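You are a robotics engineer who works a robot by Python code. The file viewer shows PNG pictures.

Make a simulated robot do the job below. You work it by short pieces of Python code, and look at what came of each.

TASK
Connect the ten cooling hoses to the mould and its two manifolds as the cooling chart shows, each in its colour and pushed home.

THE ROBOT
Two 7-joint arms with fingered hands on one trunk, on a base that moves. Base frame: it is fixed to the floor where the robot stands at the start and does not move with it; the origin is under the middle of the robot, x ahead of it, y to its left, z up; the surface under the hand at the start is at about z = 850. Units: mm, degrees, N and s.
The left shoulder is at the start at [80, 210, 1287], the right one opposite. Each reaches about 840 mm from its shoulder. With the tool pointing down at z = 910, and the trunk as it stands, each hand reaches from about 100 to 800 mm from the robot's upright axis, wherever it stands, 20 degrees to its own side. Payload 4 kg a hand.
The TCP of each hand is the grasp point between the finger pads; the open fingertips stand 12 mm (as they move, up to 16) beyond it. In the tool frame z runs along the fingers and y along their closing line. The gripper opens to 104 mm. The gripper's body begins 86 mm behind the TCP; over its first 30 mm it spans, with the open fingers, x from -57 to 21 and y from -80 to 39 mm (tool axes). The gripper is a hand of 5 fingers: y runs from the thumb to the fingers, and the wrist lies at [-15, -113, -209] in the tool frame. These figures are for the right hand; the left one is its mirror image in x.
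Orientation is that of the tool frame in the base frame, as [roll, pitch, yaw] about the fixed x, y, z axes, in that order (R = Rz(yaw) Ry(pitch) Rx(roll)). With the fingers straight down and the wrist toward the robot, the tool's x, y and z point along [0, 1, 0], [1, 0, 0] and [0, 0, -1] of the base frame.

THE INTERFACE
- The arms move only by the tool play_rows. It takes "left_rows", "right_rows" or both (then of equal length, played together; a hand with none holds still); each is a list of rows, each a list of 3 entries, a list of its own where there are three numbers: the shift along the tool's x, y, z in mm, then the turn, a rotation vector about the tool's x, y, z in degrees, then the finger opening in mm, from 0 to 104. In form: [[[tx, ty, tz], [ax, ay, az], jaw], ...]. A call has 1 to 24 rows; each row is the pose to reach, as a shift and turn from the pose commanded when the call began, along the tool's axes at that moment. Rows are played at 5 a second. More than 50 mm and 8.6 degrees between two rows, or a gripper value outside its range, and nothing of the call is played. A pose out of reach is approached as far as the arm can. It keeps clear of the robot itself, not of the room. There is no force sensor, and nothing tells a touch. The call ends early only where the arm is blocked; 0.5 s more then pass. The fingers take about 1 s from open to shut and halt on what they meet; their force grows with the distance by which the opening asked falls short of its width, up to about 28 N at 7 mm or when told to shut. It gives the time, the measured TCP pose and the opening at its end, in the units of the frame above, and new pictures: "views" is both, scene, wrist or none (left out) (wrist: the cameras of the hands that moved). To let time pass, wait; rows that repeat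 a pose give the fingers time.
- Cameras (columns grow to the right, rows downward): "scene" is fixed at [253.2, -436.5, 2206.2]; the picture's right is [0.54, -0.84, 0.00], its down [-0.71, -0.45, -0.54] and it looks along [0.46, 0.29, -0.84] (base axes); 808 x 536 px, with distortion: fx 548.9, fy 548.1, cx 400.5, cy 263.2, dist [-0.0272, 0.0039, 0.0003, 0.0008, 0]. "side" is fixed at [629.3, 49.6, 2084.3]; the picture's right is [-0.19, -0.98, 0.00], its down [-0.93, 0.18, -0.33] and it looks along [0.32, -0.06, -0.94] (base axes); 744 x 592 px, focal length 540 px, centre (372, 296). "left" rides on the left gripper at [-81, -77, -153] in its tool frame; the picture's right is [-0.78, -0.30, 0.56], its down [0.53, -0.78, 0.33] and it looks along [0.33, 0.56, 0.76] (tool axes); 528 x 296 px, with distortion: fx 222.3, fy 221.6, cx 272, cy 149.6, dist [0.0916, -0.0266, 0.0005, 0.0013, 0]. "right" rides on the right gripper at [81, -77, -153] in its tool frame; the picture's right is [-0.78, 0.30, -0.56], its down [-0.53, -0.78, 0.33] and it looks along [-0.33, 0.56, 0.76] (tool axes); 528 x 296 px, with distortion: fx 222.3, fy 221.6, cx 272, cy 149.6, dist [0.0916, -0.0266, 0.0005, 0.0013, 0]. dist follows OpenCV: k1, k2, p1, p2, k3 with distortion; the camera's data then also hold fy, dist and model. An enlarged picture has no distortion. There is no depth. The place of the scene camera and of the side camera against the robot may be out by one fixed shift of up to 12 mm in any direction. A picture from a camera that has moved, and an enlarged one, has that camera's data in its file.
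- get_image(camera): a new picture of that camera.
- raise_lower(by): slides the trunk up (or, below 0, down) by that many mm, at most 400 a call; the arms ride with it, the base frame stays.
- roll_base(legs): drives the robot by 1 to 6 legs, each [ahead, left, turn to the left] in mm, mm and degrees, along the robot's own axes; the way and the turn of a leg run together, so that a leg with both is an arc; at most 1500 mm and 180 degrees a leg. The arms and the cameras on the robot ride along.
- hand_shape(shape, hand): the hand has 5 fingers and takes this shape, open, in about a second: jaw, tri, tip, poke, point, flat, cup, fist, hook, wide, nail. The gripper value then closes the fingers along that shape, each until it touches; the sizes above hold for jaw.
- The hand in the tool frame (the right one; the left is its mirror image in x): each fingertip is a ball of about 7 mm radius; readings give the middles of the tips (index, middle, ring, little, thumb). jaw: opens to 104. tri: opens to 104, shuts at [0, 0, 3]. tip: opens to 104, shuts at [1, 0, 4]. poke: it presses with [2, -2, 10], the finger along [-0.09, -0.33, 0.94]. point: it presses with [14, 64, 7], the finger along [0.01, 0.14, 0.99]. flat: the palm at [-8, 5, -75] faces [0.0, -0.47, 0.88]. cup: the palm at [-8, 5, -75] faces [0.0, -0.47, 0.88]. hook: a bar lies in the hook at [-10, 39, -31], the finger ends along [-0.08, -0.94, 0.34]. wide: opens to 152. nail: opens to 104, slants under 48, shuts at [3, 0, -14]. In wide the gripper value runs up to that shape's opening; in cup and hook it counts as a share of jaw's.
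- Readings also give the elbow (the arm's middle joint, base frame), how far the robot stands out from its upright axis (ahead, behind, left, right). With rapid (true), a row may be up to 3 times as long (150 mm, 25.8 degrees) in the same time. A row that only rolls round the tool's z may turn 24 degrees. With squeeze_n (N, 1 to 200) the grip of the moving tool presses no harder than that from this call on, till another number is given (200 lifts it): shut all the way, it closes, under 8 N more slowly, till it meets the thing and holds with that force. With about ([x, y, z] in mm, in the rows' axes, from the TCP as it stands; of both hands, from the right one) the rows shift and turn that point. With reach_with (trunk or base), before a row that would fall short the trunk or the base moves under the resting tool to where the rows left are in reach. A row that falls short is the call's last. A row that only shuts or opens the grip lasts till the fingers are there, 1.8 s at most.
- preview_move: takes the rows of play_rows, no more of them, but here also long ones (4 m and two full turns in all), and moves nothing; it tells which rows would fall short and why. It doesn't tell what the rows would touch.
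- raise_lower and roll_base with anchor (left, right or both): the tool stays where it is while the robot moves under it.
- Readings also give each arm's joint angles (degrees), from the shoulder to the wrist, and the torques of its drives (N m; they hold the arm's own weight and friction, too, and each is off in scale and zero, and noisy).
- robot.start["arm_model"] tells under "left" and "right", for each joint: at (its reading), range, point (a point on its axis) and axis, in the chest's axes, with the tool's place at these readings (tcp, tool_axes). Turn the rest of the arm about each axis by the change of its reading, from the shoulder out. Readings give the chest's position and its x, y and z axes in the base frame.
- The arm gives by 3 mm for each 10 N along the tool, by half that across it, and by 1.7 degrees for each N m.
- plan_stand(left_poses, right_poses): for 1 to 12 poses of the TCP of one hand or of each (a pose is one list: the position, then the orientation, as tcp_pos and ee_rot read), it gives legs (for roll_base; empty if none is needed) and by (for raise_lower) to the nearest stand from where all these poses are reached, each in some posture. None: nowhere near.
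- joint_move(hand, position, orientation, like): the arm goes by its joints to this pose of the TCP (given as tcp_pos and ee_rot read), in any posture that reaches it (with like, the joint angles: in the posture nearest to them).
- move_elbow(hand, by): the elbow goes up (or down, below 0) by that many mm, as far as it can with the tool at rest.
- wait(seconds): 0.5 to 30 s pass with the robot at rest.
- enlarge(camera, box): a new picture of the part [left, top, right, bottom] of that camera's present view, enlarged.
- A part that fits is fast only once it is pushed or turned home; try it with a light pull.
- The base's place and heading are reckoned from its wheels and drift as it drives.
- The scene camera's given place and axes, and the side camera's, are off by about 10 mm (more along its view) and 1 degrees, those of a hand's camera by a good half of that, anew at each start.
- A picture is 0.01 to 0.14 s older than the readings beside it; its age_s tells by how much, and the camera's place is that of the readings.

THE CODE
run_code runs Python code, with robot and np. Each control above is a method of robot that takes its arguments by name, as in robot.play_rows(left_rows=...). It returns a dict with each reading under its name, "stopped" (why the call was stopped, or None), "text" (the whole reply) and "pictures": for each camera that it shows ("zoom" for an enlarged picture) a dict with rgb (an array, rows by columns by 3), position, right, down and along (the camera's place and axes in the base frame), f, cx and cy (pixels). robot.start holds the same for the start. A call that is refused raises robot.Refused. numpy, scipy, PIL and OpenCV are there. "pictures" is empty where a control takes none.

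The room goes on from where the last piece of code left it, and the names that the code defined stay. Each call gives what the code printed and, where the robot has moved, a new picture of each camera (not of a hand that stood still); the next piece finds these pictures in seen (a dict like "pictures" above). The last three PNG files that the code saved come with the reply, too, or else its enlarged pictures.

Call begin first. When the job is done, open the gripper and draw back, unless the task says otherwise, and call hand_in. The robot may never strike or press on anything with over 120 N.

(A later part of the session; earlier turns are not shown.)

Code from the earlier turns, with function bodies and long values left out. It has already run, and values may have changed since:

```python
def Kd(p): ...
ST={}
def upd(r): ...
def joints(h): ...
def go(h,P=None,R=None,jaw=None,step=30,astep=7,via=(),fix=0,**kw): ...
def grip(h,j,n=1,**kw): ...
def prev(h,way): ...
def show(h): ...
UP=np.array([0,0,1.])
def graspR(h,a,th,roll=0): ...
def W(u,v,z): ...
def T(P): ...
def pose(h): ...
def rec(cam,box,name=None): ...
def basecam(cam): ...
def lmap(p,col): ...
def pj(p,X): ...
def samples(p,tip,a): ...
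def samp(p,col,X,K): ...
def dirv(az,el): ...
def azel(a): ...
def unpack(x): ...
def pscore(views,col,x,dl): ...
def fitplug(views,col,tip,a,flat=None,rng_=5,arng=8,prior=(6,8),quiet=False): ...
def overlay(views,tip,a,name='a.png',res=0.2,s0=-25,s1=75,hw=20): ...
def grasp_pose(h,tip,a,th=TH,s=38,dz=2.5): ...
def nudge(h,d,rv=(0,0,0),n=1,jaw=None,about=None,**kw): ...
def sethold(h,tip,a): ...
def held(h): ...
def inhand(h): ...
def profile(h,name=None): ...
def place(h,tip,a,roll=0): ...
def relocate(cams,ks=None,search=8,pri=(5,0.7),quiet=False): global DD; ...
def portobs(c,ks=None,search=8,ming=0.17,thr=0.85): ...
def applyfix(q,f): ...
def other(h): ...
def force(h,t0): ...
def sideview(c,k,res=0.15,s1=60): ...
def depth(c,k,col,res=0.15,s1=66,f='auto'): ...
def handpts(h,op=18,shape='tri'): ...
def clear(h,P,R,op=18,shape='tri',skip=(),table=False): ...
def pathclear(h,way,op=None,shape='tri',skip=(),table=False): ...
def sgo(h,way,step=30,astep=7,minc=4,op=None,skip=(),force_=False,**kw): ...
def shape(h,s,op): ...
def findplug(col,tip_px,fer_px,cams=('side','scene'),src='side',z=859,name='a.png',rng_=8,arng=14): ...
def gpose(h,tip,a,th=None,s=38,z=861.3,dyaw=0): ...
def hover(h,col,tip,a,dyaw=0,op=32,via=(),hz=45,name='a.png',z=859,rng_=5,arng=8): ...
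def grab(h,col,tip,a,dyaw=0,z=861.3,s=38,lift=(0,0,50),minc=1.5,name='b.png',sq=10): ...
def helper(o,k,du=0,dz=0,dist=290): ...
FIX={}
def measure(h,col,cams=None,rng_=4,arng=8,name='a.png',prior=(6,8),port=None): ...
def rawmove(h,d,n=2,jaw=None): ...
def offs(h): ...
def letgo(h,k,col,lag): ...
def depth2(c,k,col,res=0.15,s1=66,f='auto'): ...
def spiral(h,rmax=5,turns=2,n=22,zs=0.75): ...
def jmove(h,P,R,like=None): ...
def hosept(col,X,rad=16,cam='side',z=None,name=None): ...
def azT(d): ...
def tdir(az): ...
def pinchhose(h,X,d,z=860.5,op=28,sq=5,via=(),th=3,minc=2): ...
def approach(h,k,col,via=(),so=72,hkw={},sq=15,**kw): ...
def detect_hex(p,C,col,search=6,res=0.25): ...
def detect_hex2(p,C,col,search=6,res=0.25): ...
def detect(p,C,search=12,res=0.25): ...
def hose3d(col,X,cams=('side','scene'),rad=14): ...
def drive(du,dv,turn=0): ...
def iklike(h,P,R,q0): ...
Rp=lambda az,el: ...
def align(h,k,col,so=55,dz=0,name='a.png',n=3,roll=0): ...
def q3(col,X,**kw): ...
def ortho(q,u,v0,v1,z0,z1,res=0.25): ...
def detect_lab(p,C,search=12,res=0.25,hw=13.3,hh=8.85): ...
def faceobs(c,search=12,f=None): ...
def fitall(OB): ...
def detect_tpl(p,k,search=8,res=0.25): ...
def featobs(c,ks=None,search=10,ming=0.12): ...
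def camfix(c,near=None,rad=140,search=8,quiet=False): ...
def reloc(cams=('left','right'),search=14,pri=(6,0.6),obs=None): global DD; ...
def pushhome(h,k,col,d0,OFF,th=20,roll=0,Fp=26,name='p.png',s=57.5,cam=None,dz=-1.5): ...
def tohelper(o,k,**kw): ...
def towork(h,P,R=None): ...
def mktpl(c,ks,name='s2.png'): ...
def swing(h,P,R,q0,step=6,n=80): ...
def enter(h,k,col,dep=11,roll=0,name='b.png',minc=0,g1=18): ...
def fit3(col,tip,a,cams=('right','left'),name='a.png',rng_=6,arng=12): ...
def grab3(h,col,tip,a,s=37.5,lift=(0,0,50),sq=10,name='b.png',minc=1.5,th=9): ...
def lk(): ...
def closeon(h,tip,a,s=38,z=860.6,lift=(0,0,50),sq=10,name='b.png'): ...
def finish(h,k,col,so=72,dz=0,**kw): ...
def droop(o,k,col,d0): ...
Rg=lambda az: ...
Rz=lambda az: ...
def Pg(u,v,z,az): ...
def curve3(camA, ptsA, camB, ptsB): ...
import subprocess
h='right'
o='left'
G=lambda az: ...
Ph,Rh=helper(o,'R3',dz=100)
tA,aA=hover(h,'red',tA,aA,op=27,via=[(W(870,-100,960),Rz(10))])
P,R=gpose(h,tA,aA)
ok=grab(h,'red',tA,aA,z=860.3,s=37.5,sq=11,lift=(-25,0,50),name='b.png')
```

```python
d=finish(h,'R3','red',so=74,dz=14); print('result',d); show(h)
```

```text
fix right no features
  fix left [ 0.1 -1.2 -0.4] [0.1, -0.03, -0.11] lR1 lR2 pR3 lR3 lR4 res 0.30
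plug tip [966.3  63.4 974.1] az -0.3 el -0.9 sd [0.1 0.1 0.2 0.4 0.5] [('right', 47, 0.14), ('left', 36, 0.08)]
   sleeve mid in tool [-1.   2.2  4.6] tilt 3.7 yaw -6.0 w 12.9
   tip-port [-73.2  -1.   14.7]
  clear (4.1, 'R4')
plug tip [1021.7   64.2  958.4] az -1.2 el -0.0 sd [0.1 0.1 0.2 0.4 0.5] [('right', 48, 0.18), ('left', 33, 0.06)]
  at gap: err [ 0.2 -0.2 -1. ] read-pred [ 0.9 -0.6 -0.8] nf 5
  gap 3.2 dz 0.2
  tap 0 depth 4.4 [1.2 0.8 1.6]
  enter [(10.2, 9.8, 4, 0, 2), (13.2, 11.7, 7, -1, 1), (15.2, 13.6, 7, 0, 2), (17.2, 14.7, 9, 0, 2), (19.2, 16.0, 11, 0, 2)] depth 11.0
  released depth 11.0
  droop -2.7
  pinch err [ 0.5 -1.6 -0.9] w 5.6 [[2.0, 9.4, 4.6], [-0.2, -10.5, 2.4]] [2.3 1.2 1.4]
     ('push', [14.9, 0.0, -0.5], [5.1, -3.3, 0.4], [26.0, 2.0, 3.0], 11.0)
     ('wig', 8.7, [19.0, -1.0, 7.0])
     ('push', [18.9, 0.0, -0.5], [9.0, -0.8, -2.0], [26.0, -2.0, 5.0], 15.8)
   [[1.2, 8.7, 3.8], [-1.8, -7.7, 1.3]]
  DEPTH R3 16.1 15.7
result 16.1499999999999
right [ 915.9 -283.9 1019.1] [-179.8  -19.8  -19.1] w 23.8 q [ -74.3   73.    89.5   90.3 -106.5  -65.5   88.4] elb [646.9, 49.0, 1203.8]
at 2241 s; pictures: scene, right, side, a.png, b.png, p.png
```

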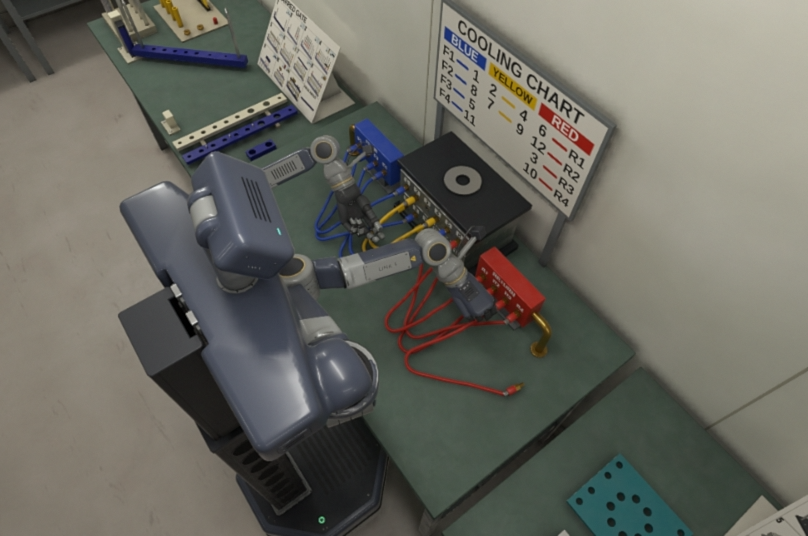

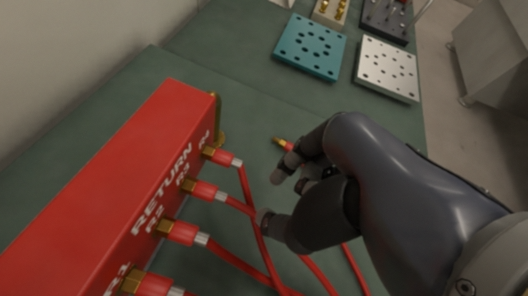

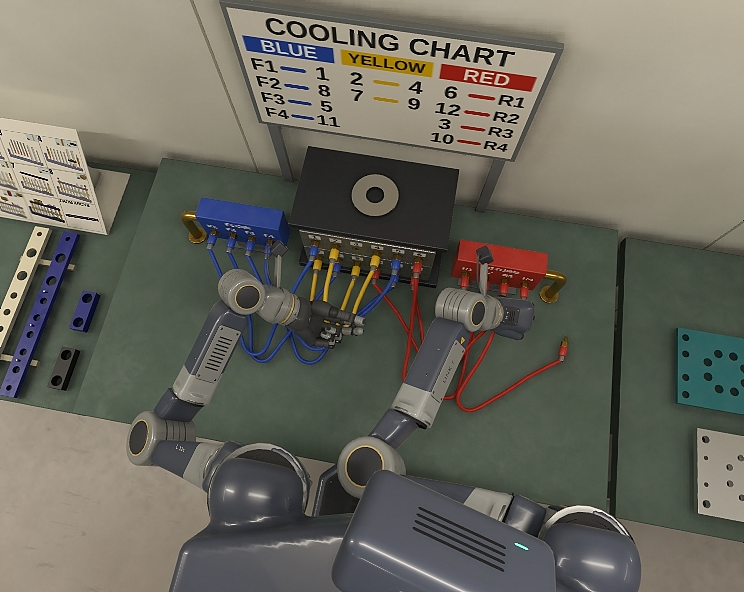

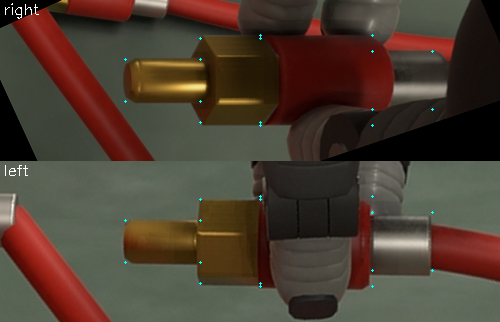

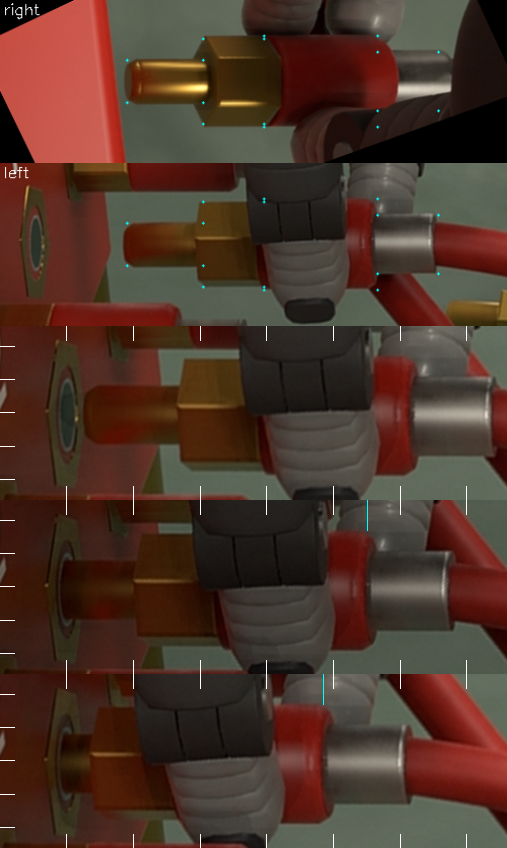

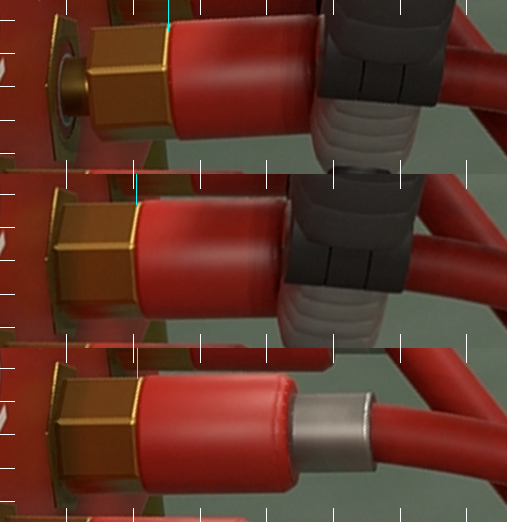

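```python
sgo(h,[(W(880,30,1060),Rz(5))]); shape(h,'tri',27)
sgo(o,[(W(800,560,1120),None)]); show(o)
tA,aA=findplug('red',(566,337),(561,362),cams=('side','scene'),src='side',name='c.png'); print(T(tA),azT(aA))
tA,aA=hover(h,'red',tA,aA,op=27,via=[(W(890,-80,990),Rz(5))]); print(T(tA),azT(aA)); show(h)
P,R=gpose(h,tA,aA)
CW=[(W(890,-60,985),Rz(10)),(W(875,60,1035),Rz(35)),(W(855,200,1035),Rz(60)),(W(825,320,990),Rz(75)),(W(800,345,880),Rz(75))]
print(prev(h,[(P,R,None),(P+UP*50,R,None)]+[w+(None,) for w in CW])[:300])
rec('right',[130,90,360,260],'b.png')
```

```text
left [ 948.4  230.6 1119. ] [-95.   -0.2 161.4] w 28.1 q [  93.2   72.3  -77.7   82.4  119.3 -106.8   87.5] elb [694.2, 476.7, 1195.2]
plug tip [ 964.9 -109.8  856.7] az -7.8 el -4.5 sd [0.1 0.1 0.1 0.2 0.6] [('side', 31, 0.27), ('scene', 51, 0.1)]
[ 964.9 -109.8  856.7] -7.838562953756053
plug tip [ 966.8 -107.6  859. ] az -8.7 el 0.0 sd [0.1 0.1 0.  0.4 0.3] [('right', 52, 0.13)]
[ 966.8 -107.6  859. ] -8.714372340544998
right [ 825.4 -433.8  906.2] [179.8  -8.8 -26.1] w 26.3 q [-51.1  64.  102.   86.9 -96.6 -53.4  73. ] elb [718.5, -37.1, 1165.0]
every row is in reach
right fingertips at the last pose, as now bent (base frame): [[896.0, 40.0, 879.0], [886.0, 25.0, 876.0], [849.0, 20.0, 932.0], [841.0, 10.0, 937.0], [856.0, 56.0, 879.0]]
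at 2250 s; pictures: scene, right, left, side, c.png, a.png, b.png
```

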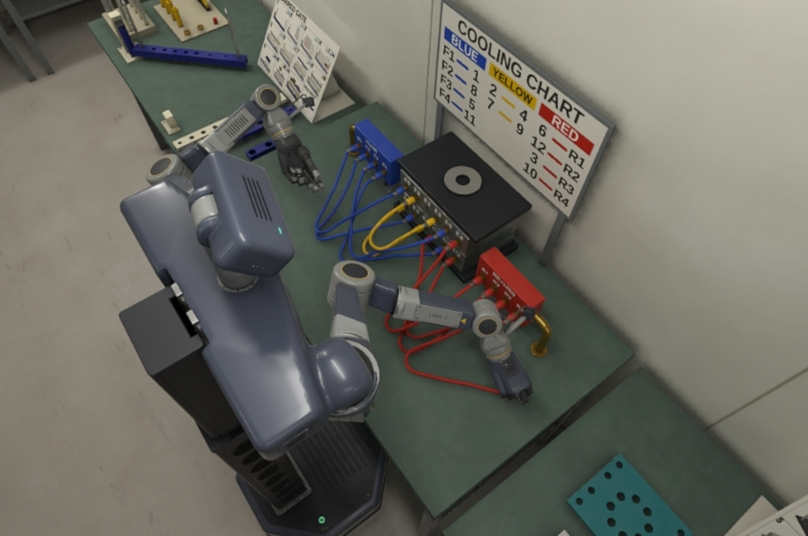

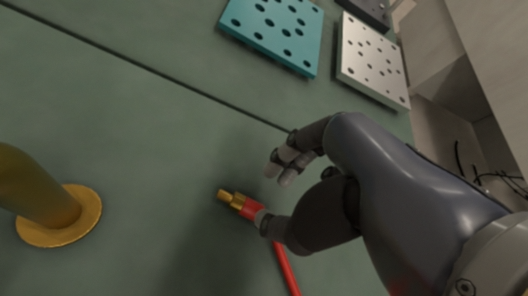

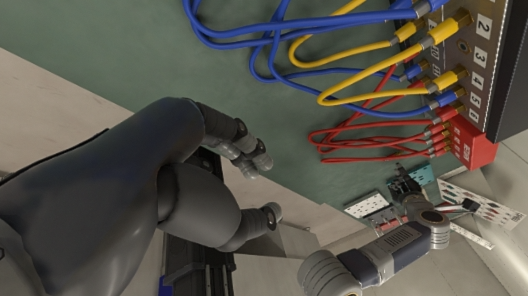

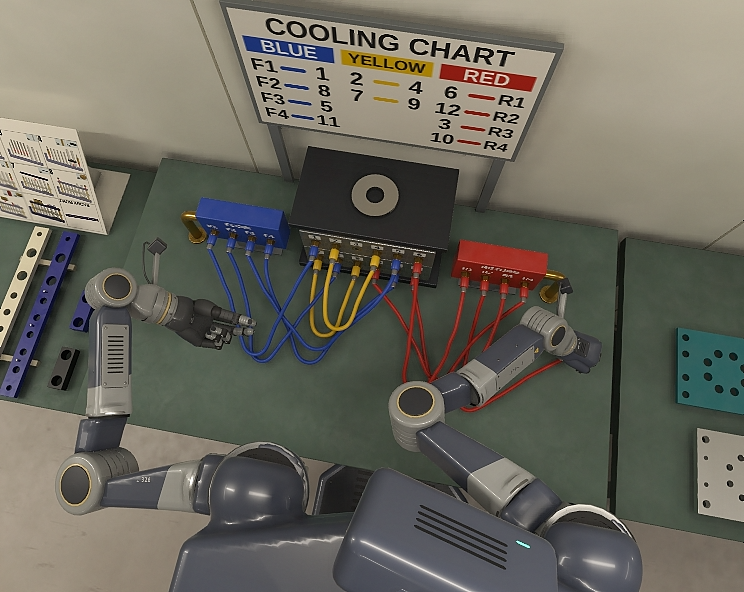

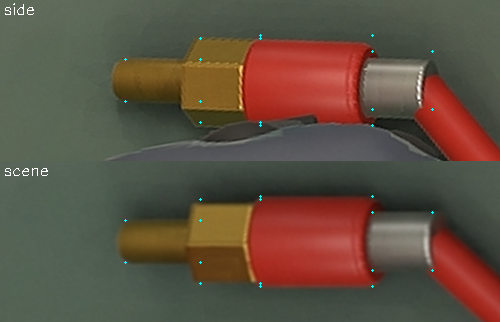

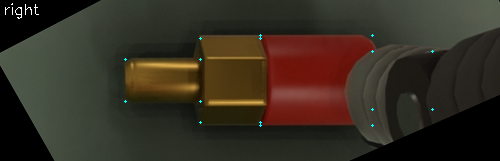

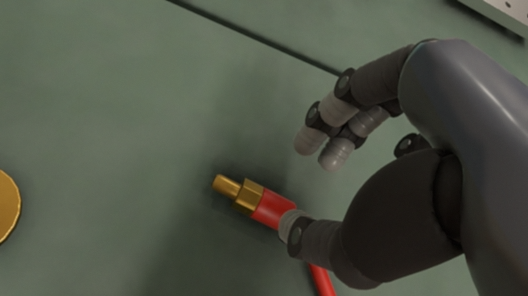

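```python
ok=grab(h,'red',tA,aA,z=860.3,s=37.5,sq=11,lift=(-25,0,50),name='b.png'); print(ok)
if ok and ST[h+'_gripper_width']>10.5:
    sgo(h,CW,step=26,astep=7); show(h); print(ST[h+'_fingertips'])
    rec('scene',[330,220,560,400],'a.png')
```

```text
at [ 929.7 -103.9  861.3] err [-0.6  2.1 -1. ]
  width 13.5 11.6 [[8.8, 13.8, 3.5], [-8.7, 15.1, 4.4], [-0.2, -13.0, 3.6]]
True
right [869.1  30.8 880.2] [179.7  -9.3  56.5] w 12.4 q [-92.7  19.8  35.   85.2 -44.3 -81.3  74.1] elb [512.4, -111.0, 1004.1]
[[8.2, 13.4, 4.0], [-9.7, 15.3, 4.0], [-24.9, -4.2, -65.1], [-36.7, -6.0, -71.2], [-0.7, -13.2, 2.9]]
at 2262 s; pictures: scene, right, side, b.png, a.png
```

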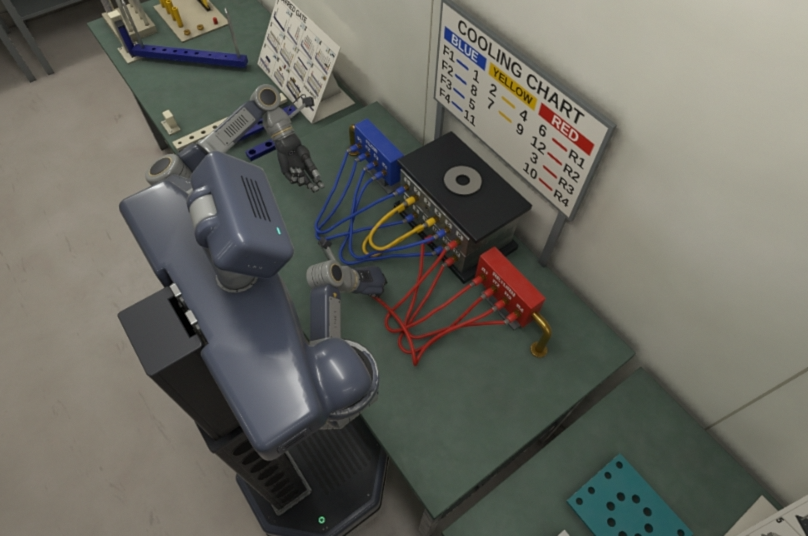

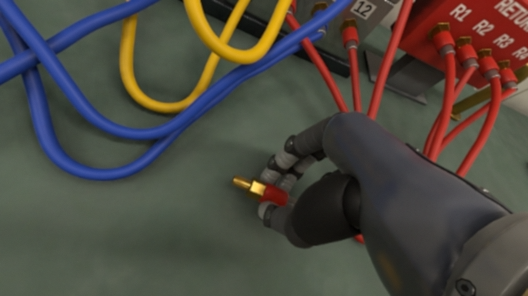

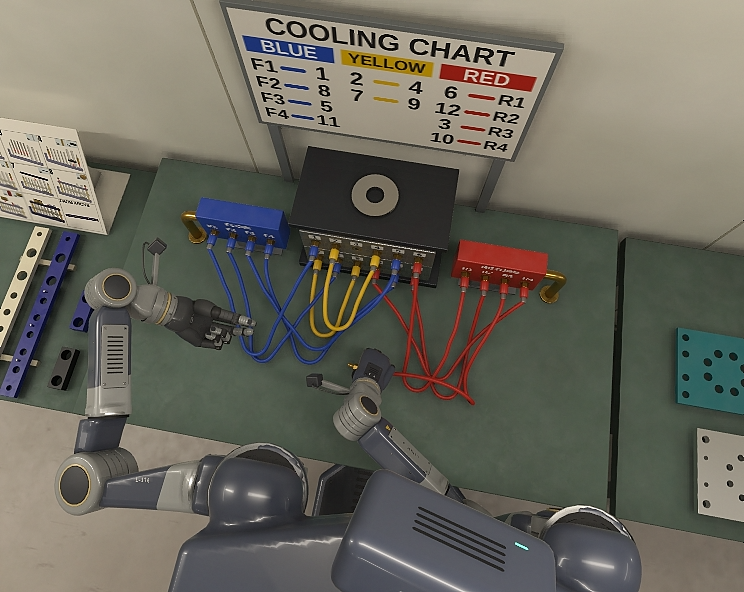

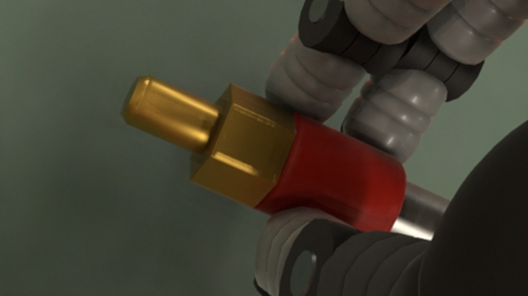

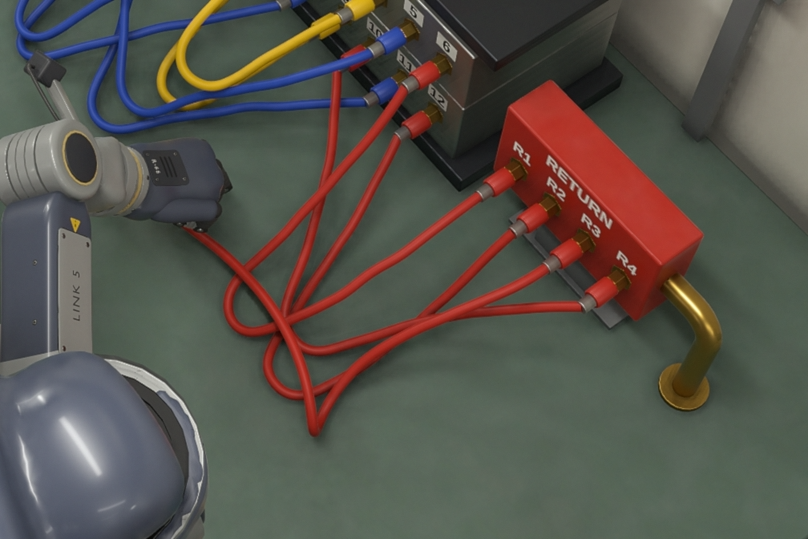

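```python
w=[(W(770,400,880),Rz(85)),(W(745,470,880),Rz(90))]
print(prev(h,[x+(None,) for x in w])[:200].split('\n')[0])
try:
    sgo(h,w,step=20,astep=7,minc=2)
except RuntimeError as e:
    print(e); sgo(h,w[:1],step=20,astep=7,minc=2)
show(h); print(ST[h+'_fingertips'])
rec('scene',[330,220,560,400],'a.png')
```

```text
every row is in reach
right [866.5 167.9 879.2] [-179.6   -8.6   71. ] w 12.5 q [-90.3  33.5  24.1  65.4 -45.  -75.9  73.8] elb [539.0, -52.3, 1032.3]
[[8.2, 13.4, 4.0], [-9.7, 15.3, 4.0], [-24.9, -4.2, -65.1], [-36.7, -6.0, -71.2], [-1.6, -13.5, 3.8]]
at 2264 s; pictures: scene, right, side, a.png
```

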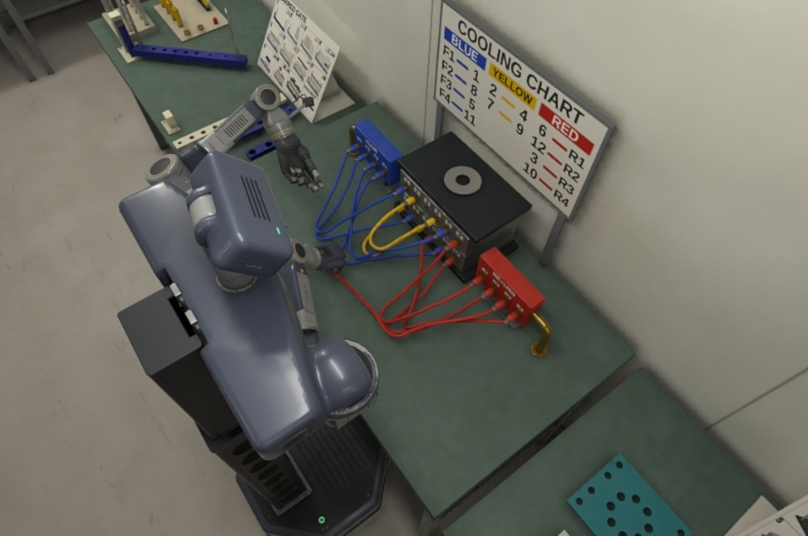

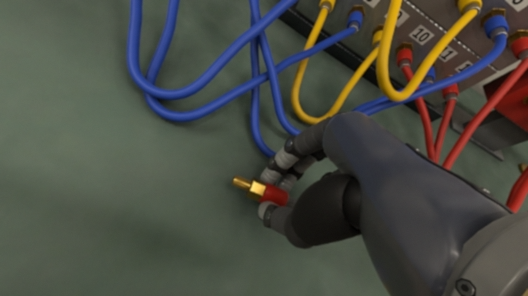

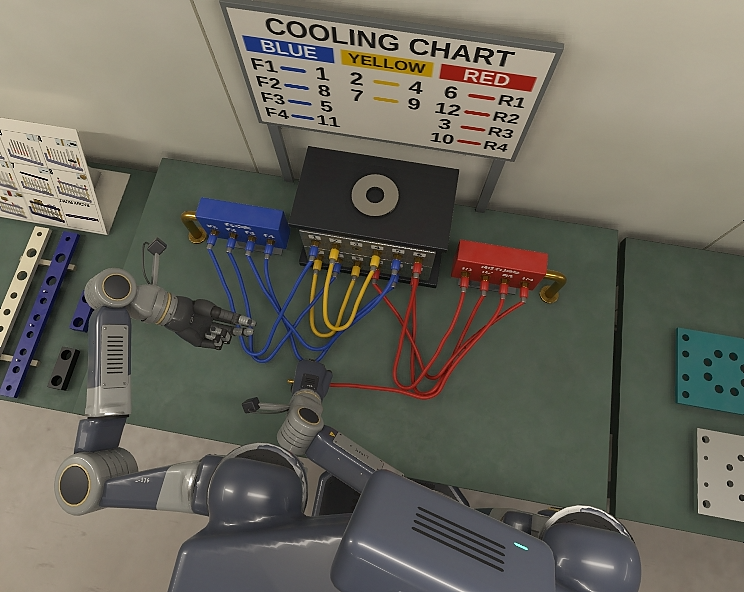

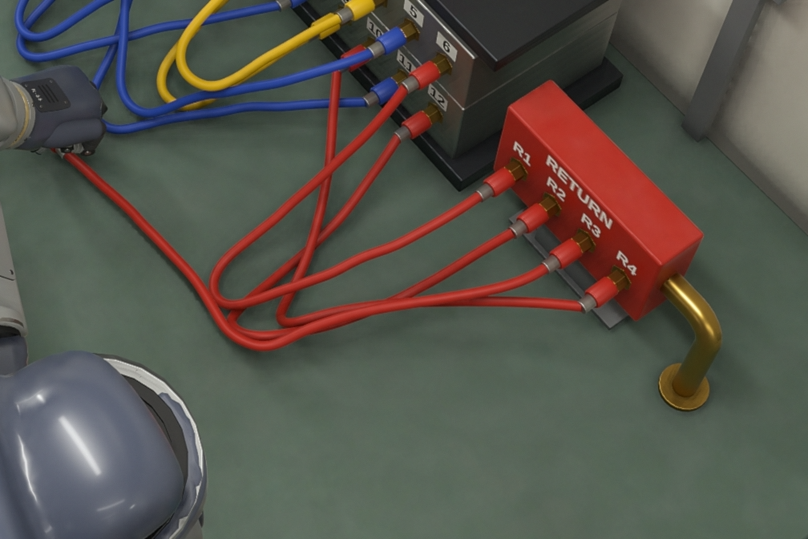

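```python
sgo(h,[(W(775,400,880),Rz(75)),(W(820,358,876),Rz(55))],step=20,astep=7,minc=2)
go(h,W(820,358,863),Rz(55),step=5); grip(h,26,3); nudge(h,W(0,0,45),n=3)
sgo(h,[(W(800,300,1030),Rz(70))]); show(h)
rec('scene',[330,220,560,400],'a.png')
```

```text
right [ 853.4   -9.1 1029.8] [-179.3   -8.7   51.1] w 28.0 q [ -84.5   30.3   26.7  104.7  -49.6 -105.8   56.3] elb [548.5, -68.4, 1026.5]
at 2272 s; pictures: scene, right, side, a.png
```

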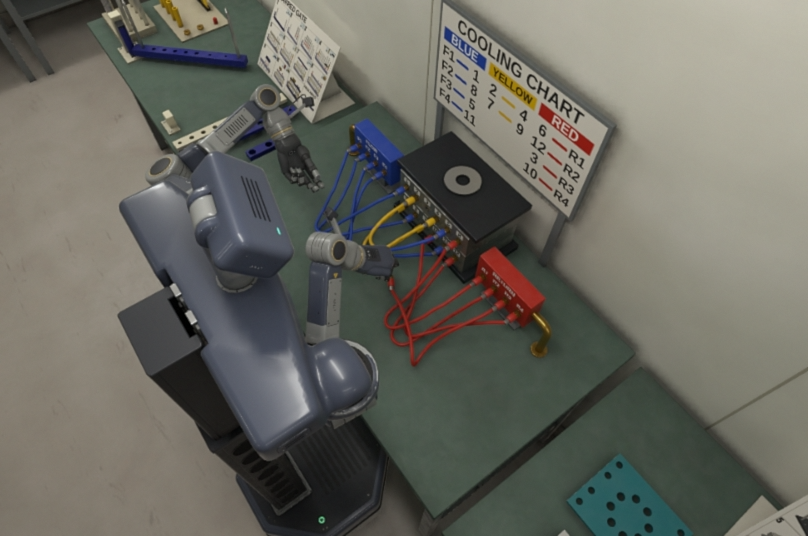

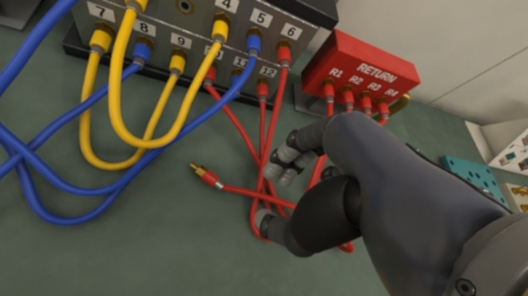

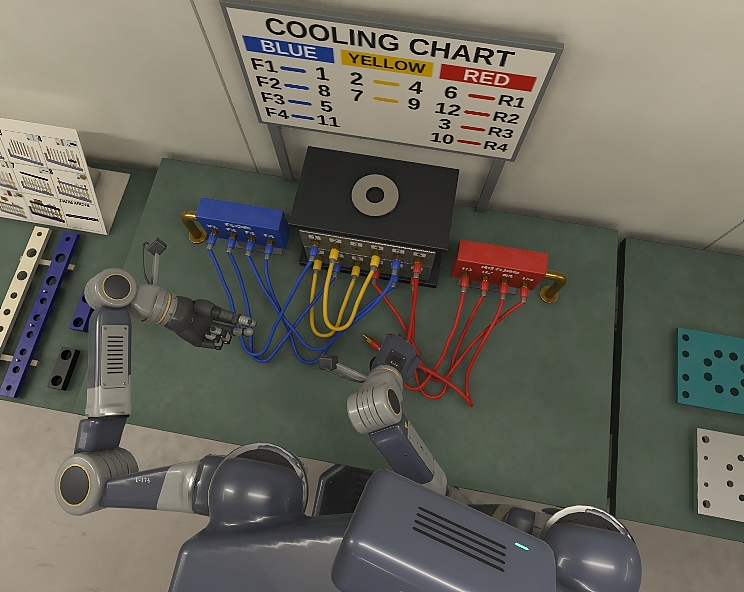

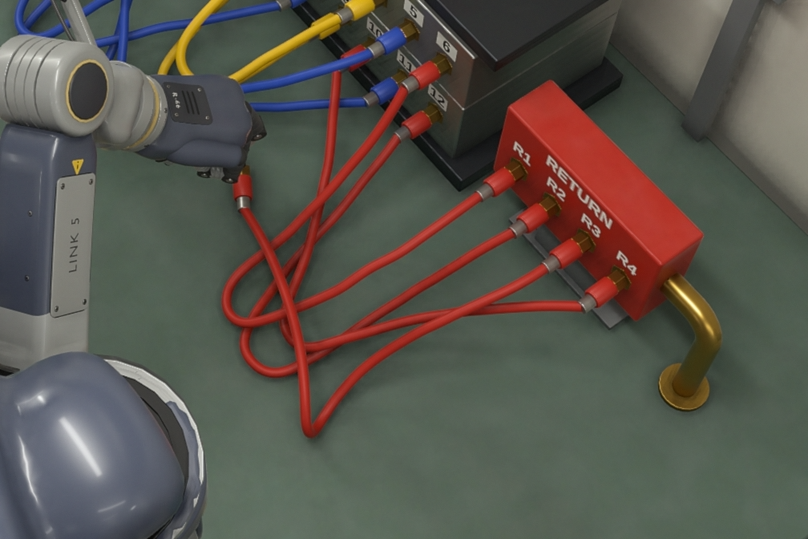

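```python
k=3
sgo(h,[(W(810,60,1060),Rz(60))]); sgo(o,[(W(820,430,1125),None)])
drive(0,280); 
Ph,Rh=helper(o,3,dz=105); sgo(o,[(Ph,Rh)]); reloc(); sgo(o,[(Ph,Rh)]); show(o); show(h)
rec('side',[300,240,520,420],'a.png')
tA,aA=findplug('red',(362,335),(381,352),cams=('side','scene'),src='side',name='c.png'); print(T(tA),azT(aA))
```

```text
base [450.9 487.4   0. ] -18.9
DD [  5.4 -23.2] -2.85 n 23 res med 0.19 max 0.50
left [1043.9  334.9 1090.6] [-95.   -0.1 161.8] w 28.1 q [ 82.2  65.2 -82.9  98.1 112.5 -87.2 105.9] elb [828.7, 715.8, 1165.2]
right [ 878.8   19.8 1058.9] [179.4  -9.5  41.8] w 28.0 q [ -67.5   15.3   45.   138.2  -35.8 -110.7   28.5] elb [624.7, 125.0, 999.3]
plug tip [884.8 357.6 859. ] az 57.3 el -0.1 sd [0.1 0.1 0.1 0.3 0.3] [('side', 0, None), ('scene', 49, 0.18)]
[884.8 357.6 859. ] 57.3455238468282
at 2280 s; pictures: scene, right, left, side, a.png, c.png
```

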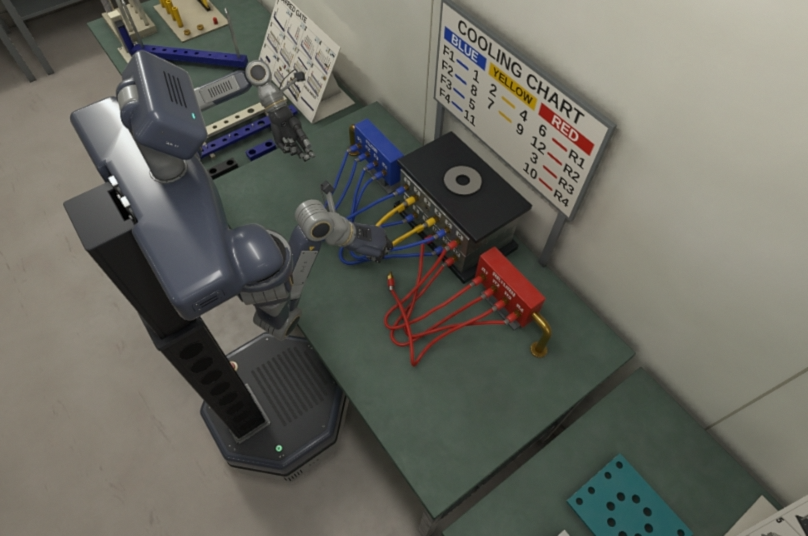

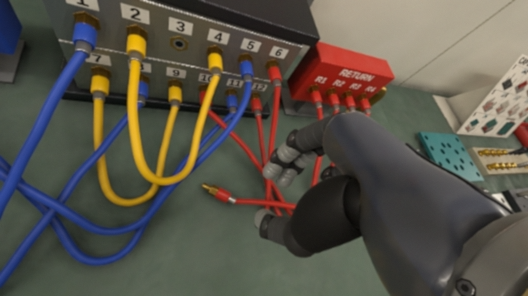

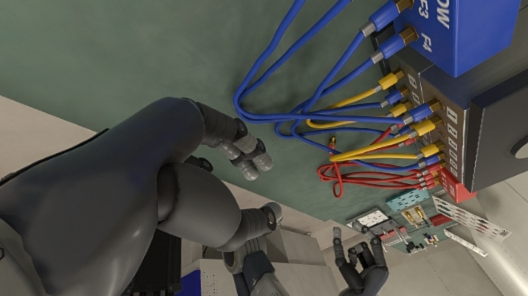

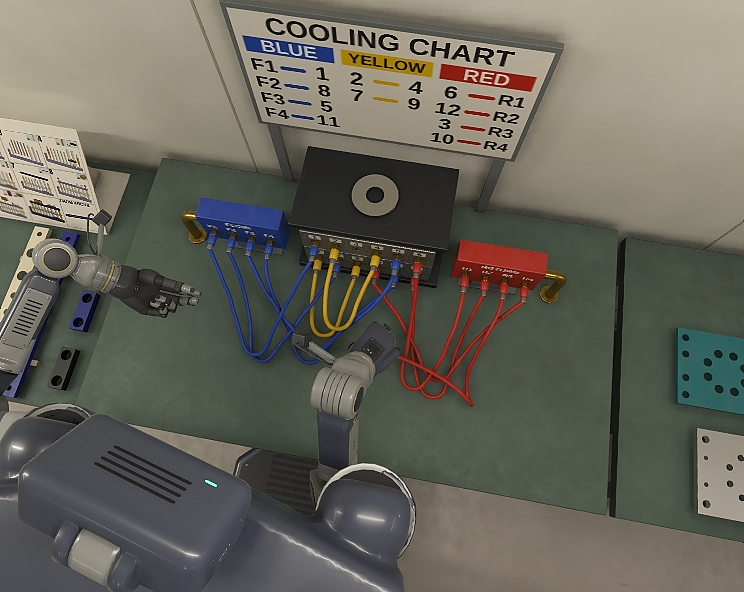

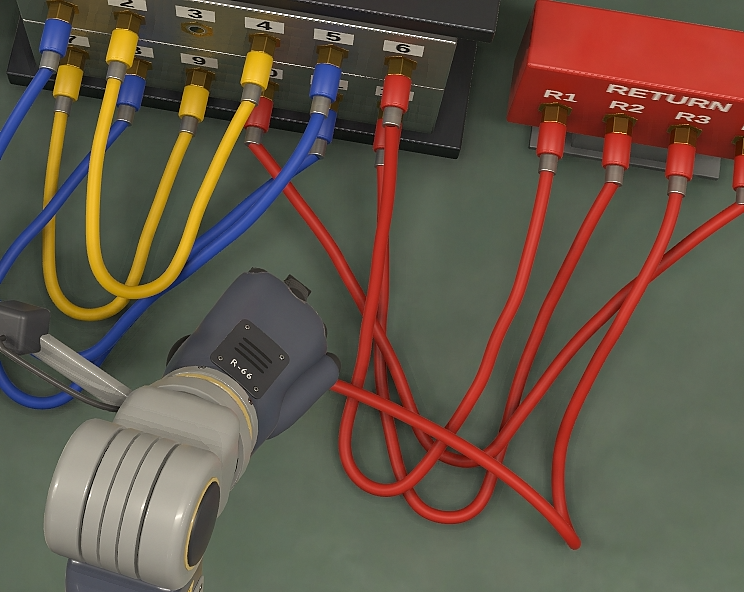

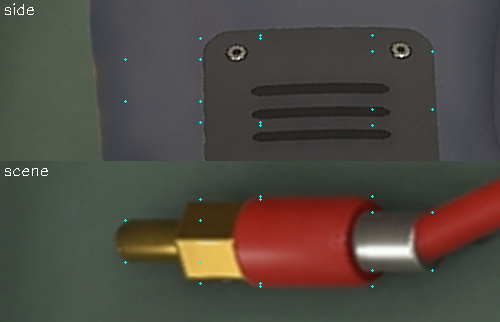

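```python
tA,aA=hover(h,'red',tA,aA,op=26,via=[(W(835,335,990),Rz(57))],hz=60); print(T(tA),azT(aA)); show(h)
P,R=gpose(h,tA,aA)
CW=[(W(835,350,985),Rz(40)),(W(855,399,1016),Rz(10)),(W(910,399,1018),Rz(0))]
print(prev(h,[(P,R,None),(P+UP*50,R,None)]+[w+(None,) for w in CW]+[(W(1012,399,1000),Rz(0),None)])[:300])
rec('right',[130,90,360,260],'b.png')
```

```text
plug tip [886.7 357.8 859. ] az 57.3 el 0.0 sd [0.1 0.1 0.1 0.4 0.3] [('right', 55, 0.17)]
[886.7 357.8 859. ] 57.2879153613255
right [923.5  -9.6 921.7] [-179.9   -8.8   38.5] w 28.0 q [-67.6  -7.4  45.7 117.  -20.3 -83.7  56.3] elb [547.4, 34.3, 996.5]
every row is in reach
right fingertips at the last pose, as now bent (base frame): [[1090.0, 7.0, 997.0], [1075.0, 12.0, 995.0], [1058.0, 46.0, 1051.0], [1047.0, 52.0, 1056.0], [1095.0, 49.0, 997.0]]
at 2282 s; pictures: scene, right, side, a.png, b.png
```

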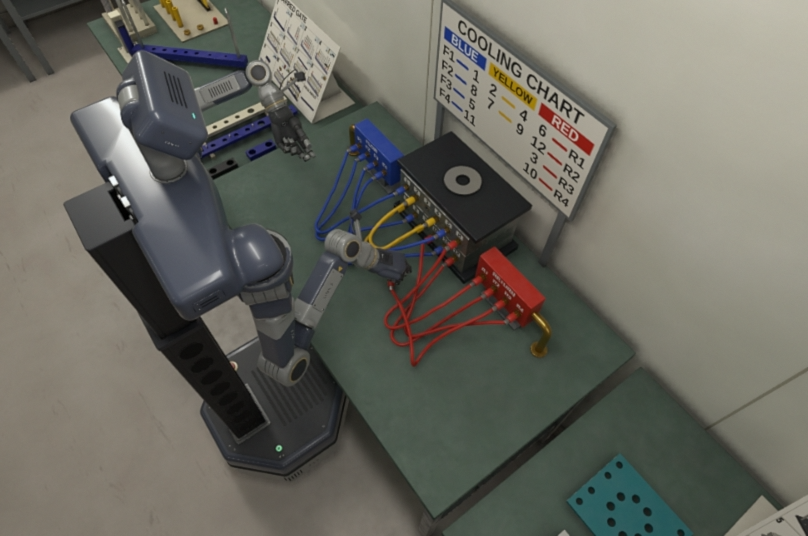

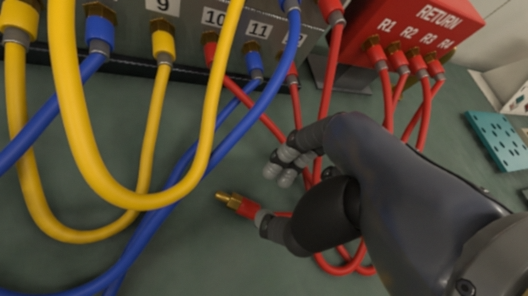

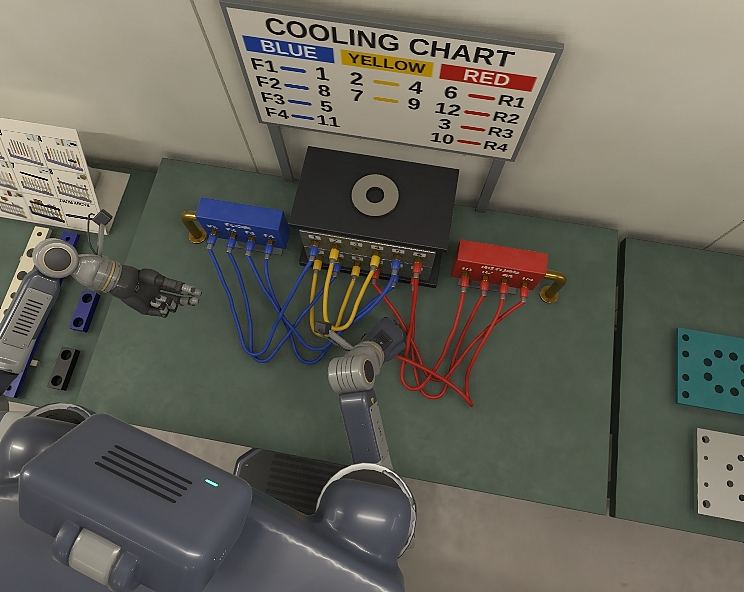

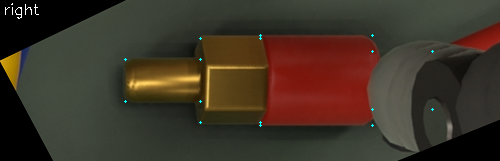

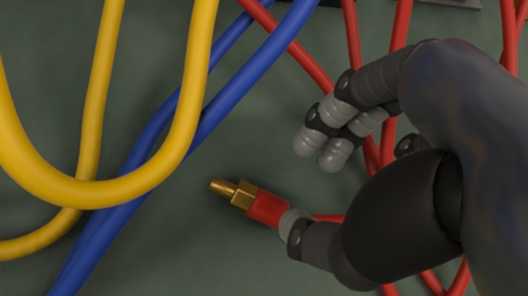

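```python
ok=grab(h,'red',tA,aA,z=860.3,s=37.5,sq=11,lift=(-40,-5,45),name='b.png'); print(ok)
if ok and ST[h+'_gripper_width']>10.5:
    CW=[(W(810,335,985),Rz(42)),(W(850,395,1018),Rz(10)),(W(910,399,1018),Rz(0))]
    sgo(h,CW,step=24,astep=7); show(h)
    if joints(h)[5]<-112: upd(robot.move_elbow(hand=h,by=50)); show(h)
    FIX.clear(); grip(h,0,1,squeeze_n=14); measure(h,'red',port=3); print(ST[h+'_fingertips'])
```

```text
at [866.3 324.9 862.8] err [-0.1  0.9 -2.5]
  width 14.5 14.6 [[8.8, 11.8, 3.6], [-7.3, 13.1, 3.4], [0.1, -14.3, 3.2]]
True
right [ 993.4   43.  1018.1] [-179.9   -9.2  -18.4] w 14.6 q [ -69.9   49.7   54.1   86.2  -81.8 -105.7   86.6] elb [718.9, 249.0, 1091.0]
  fix right [-0.9  0.6  0. ] [0.08, 0.05, 0.12] l2 p3 l3 l4 l5 l6 l9 l10 res 0.17
  fix left [-1.2  0.5 -0.6] [0.02, -0.04, 0.27] l1 l2 p3 l3 l4 l7 l8 res 0.11
plug tip [ 947.2  401.5 1010.7] az -0.6 el -3.6 sd [0.  0.1 0.2 0.4 0.5] [('right', 39, 0.15), ('left', 37, 0.15)]
   sleeve mid in tool [-1.7 -1.9  4.8] tilt 12.8 yaw 0.6 w 12.9
   tip-port [-92.3   2.1  16.3]
[[8.5, 11.4, 3.9], [-9.5, 13.8, 2.2], [-25.0, -4.3, -65.0], [-36.8, -6.8, -71.1], [0.1, -14.3, 3.2]]
at 2292 s; pictures: scene, right, side, b.png, a.png
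```

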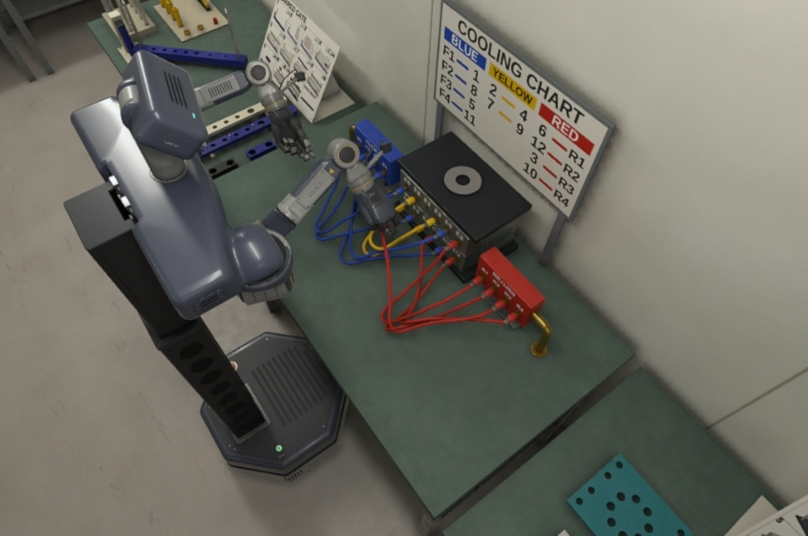

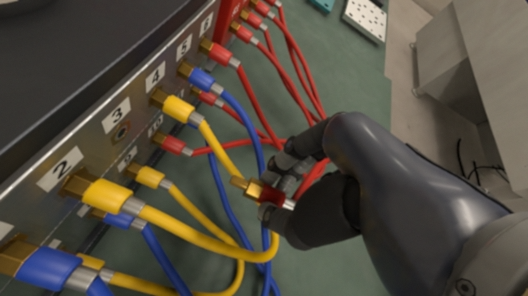

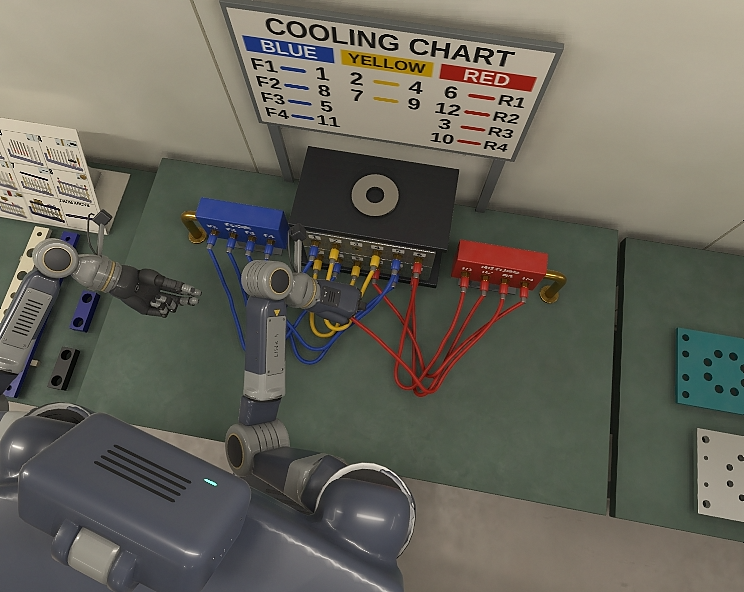

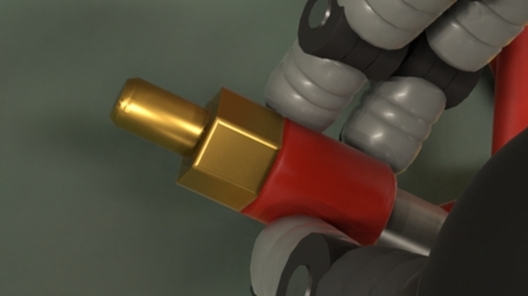

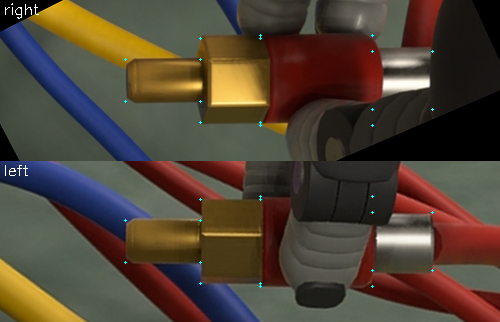

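```python
d=finish(h,3,'red',so=70,dz=16); print('result',d); show(h)
```

```text
fix right [-1.  -0.7  0. ] [0.02, 0.11, 0.12] l2 p3 l3 l4 l5 l6 l9 l10 res 0.21
  fix left [-1.2  0.2 -0.6] [0.05, -0.05, 0.25] l1 l2 p3 l3 l4 l5 l7 l8 res 0.09
plug tip [ 968.6  399.5 1010.6] az 0.3 el 1.4 sd [0.  0.1 0.2 0.4 0.5] [('right', 42, 0.12), ('left', 37, 0.08)]
   sleeve mid in tool [-1.3 -0.   5.8] tilt 11.5 yaw 0.1 w 12.8
   tip-port [-70.9   0.1  16.2]
  clear (2.8, 4)
plug tip [1021.3  399.2  995.1] az -0.9 el -2.0 sd [0.1 0.2 0.2 0.4 0.5] [('right', 47, 0.18), ('left', 28, 0.09)]
  at gap: err [-0.2 -0.2  0.7] read-pred [ 0.6 -1.7  2. ] nf 8
  gap 1.4 dz 0.3
  tap 0 depth 3.8 [ 1.3  0.6 -0.5]
  enter [(8.4, 8.1, 4, 1, -1), (11.4, 8.9, 8, 2, -1), (13.4, 9.3, 6, 2, 0), (15.4, 13.1, 9, 2, 0), (17.4, 12.8, 12, 2, 0)] depth 10.4
  released depth 10.7
  droop -0.9
  pinch err [ 0.4 -0.5  1.7] w 2.7 [[1.1, 9.8, 4.6], [-0.6, -10.3, 3.1]] [1.4 0.2 0.1]
     ('push', [17.3, 0.0, -0.4], [5.2, -2.5, 0.5], [27.0, -0.0, 3.0], 9.8)
     ('wig', 8.4, [24.0, -3.0, 6.0])
     ('push', [18.8, 0.0, -0.5], [9.9, 0.3, -3.9], [28.0, -4.0, 7.0], 12.0)
     ('wig', 10.4, [25.0, -3.0, 8.0])
     ('push', [20.3, 0.0, -0.5], [10.7, 0.4, -4.4], [28.0, -5.0, 10.0], 13.1)
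     ('wig', 11.3, [26.0, -3.0, 8.0])
     ('push', [20.3, 0.0, -0.5], [11.3, 1.0, -4.8], [26.0, -3.0, 8.0], 13.8)
     ('wig', 11.3, [24.0, -3.0, 11.0])
   [[1.5, 7.2, 4.0], [-3.9, -1.7, 1.2]]
  DEPTH 3 14.5 14.1
result 14.499999999999893
right [1036.7   25.4 1049.4] [179.9 -20.  -18.3] w 23.2 q [-66.6  51.9  50.9  84.8 -82.3 -98.5  91.3] elb [731.9, 244.2, 1097.8]
at 2341 s; pictures: scene, right, side, a.png, b.png, p.png
```

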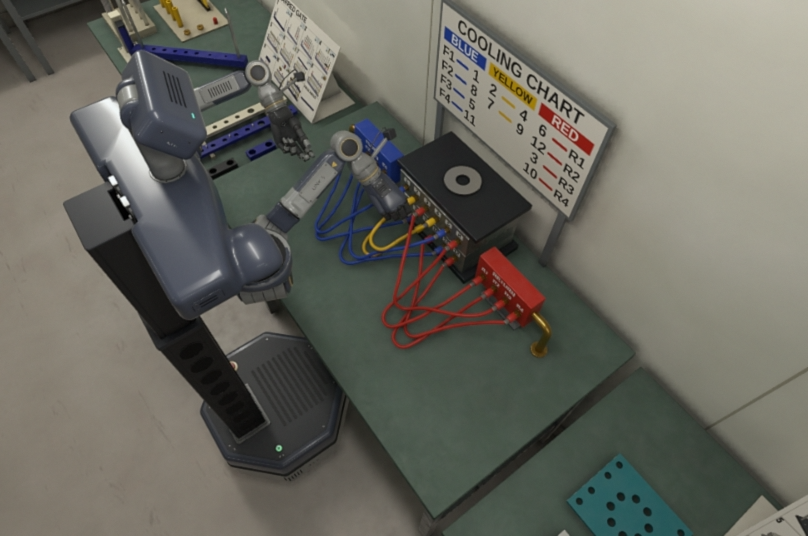

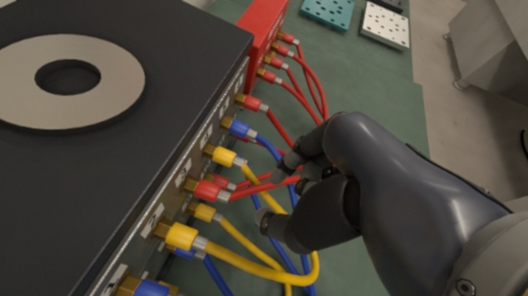

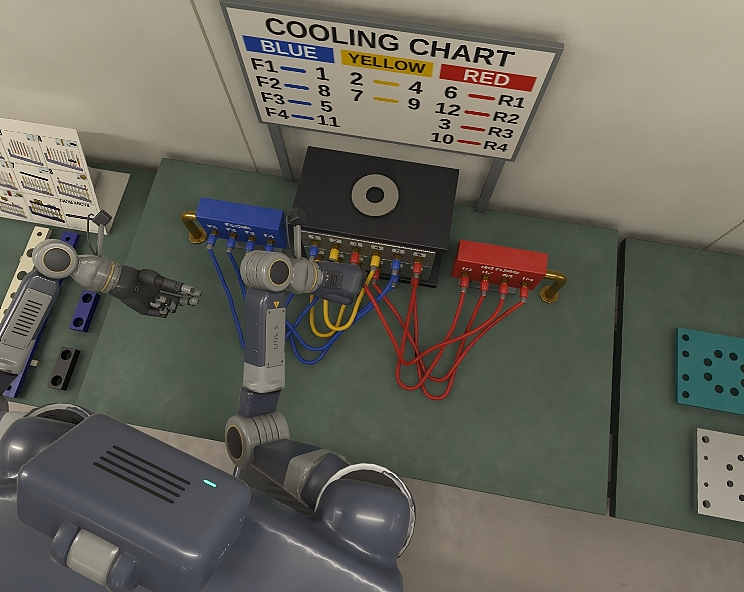

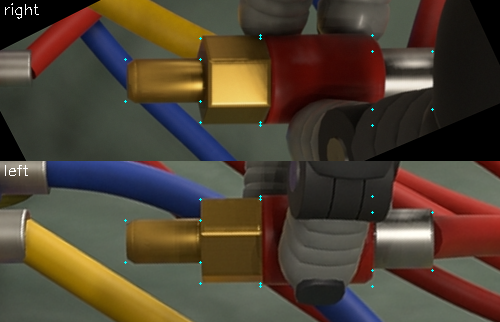

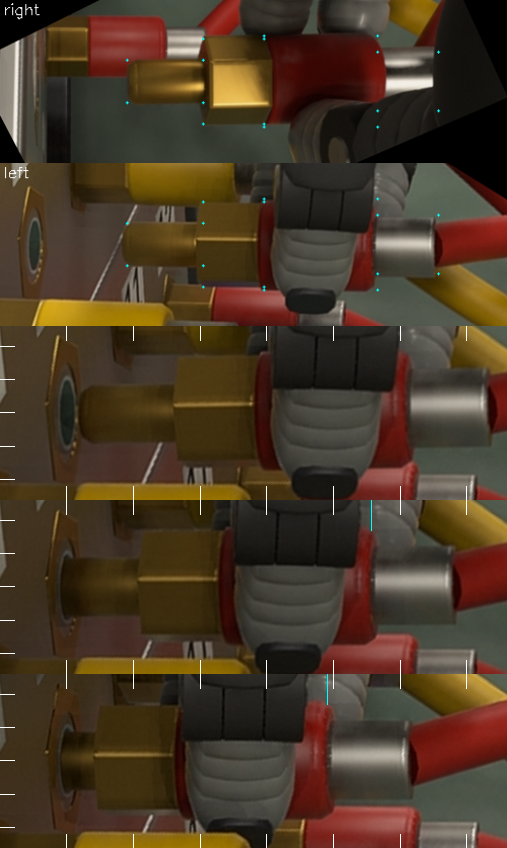

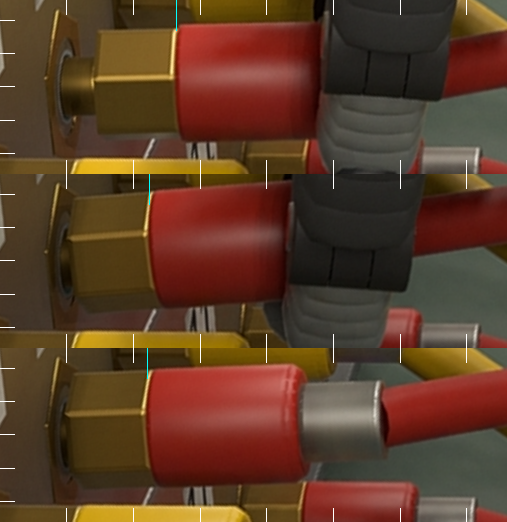

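```python
print(subprocess.run("grep -n -A8 'def offs' lib*.py | tail -30",shell=True,capture_output=True,text=True).stdout)
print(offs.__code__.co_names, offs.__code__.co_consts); print(T(offs(h)))
```

```text
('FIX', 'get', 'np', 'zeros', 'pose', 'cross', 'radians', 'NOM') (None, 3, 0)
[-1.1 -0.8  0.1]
at 2341 s; pictures: none, as the robot has not moved
```

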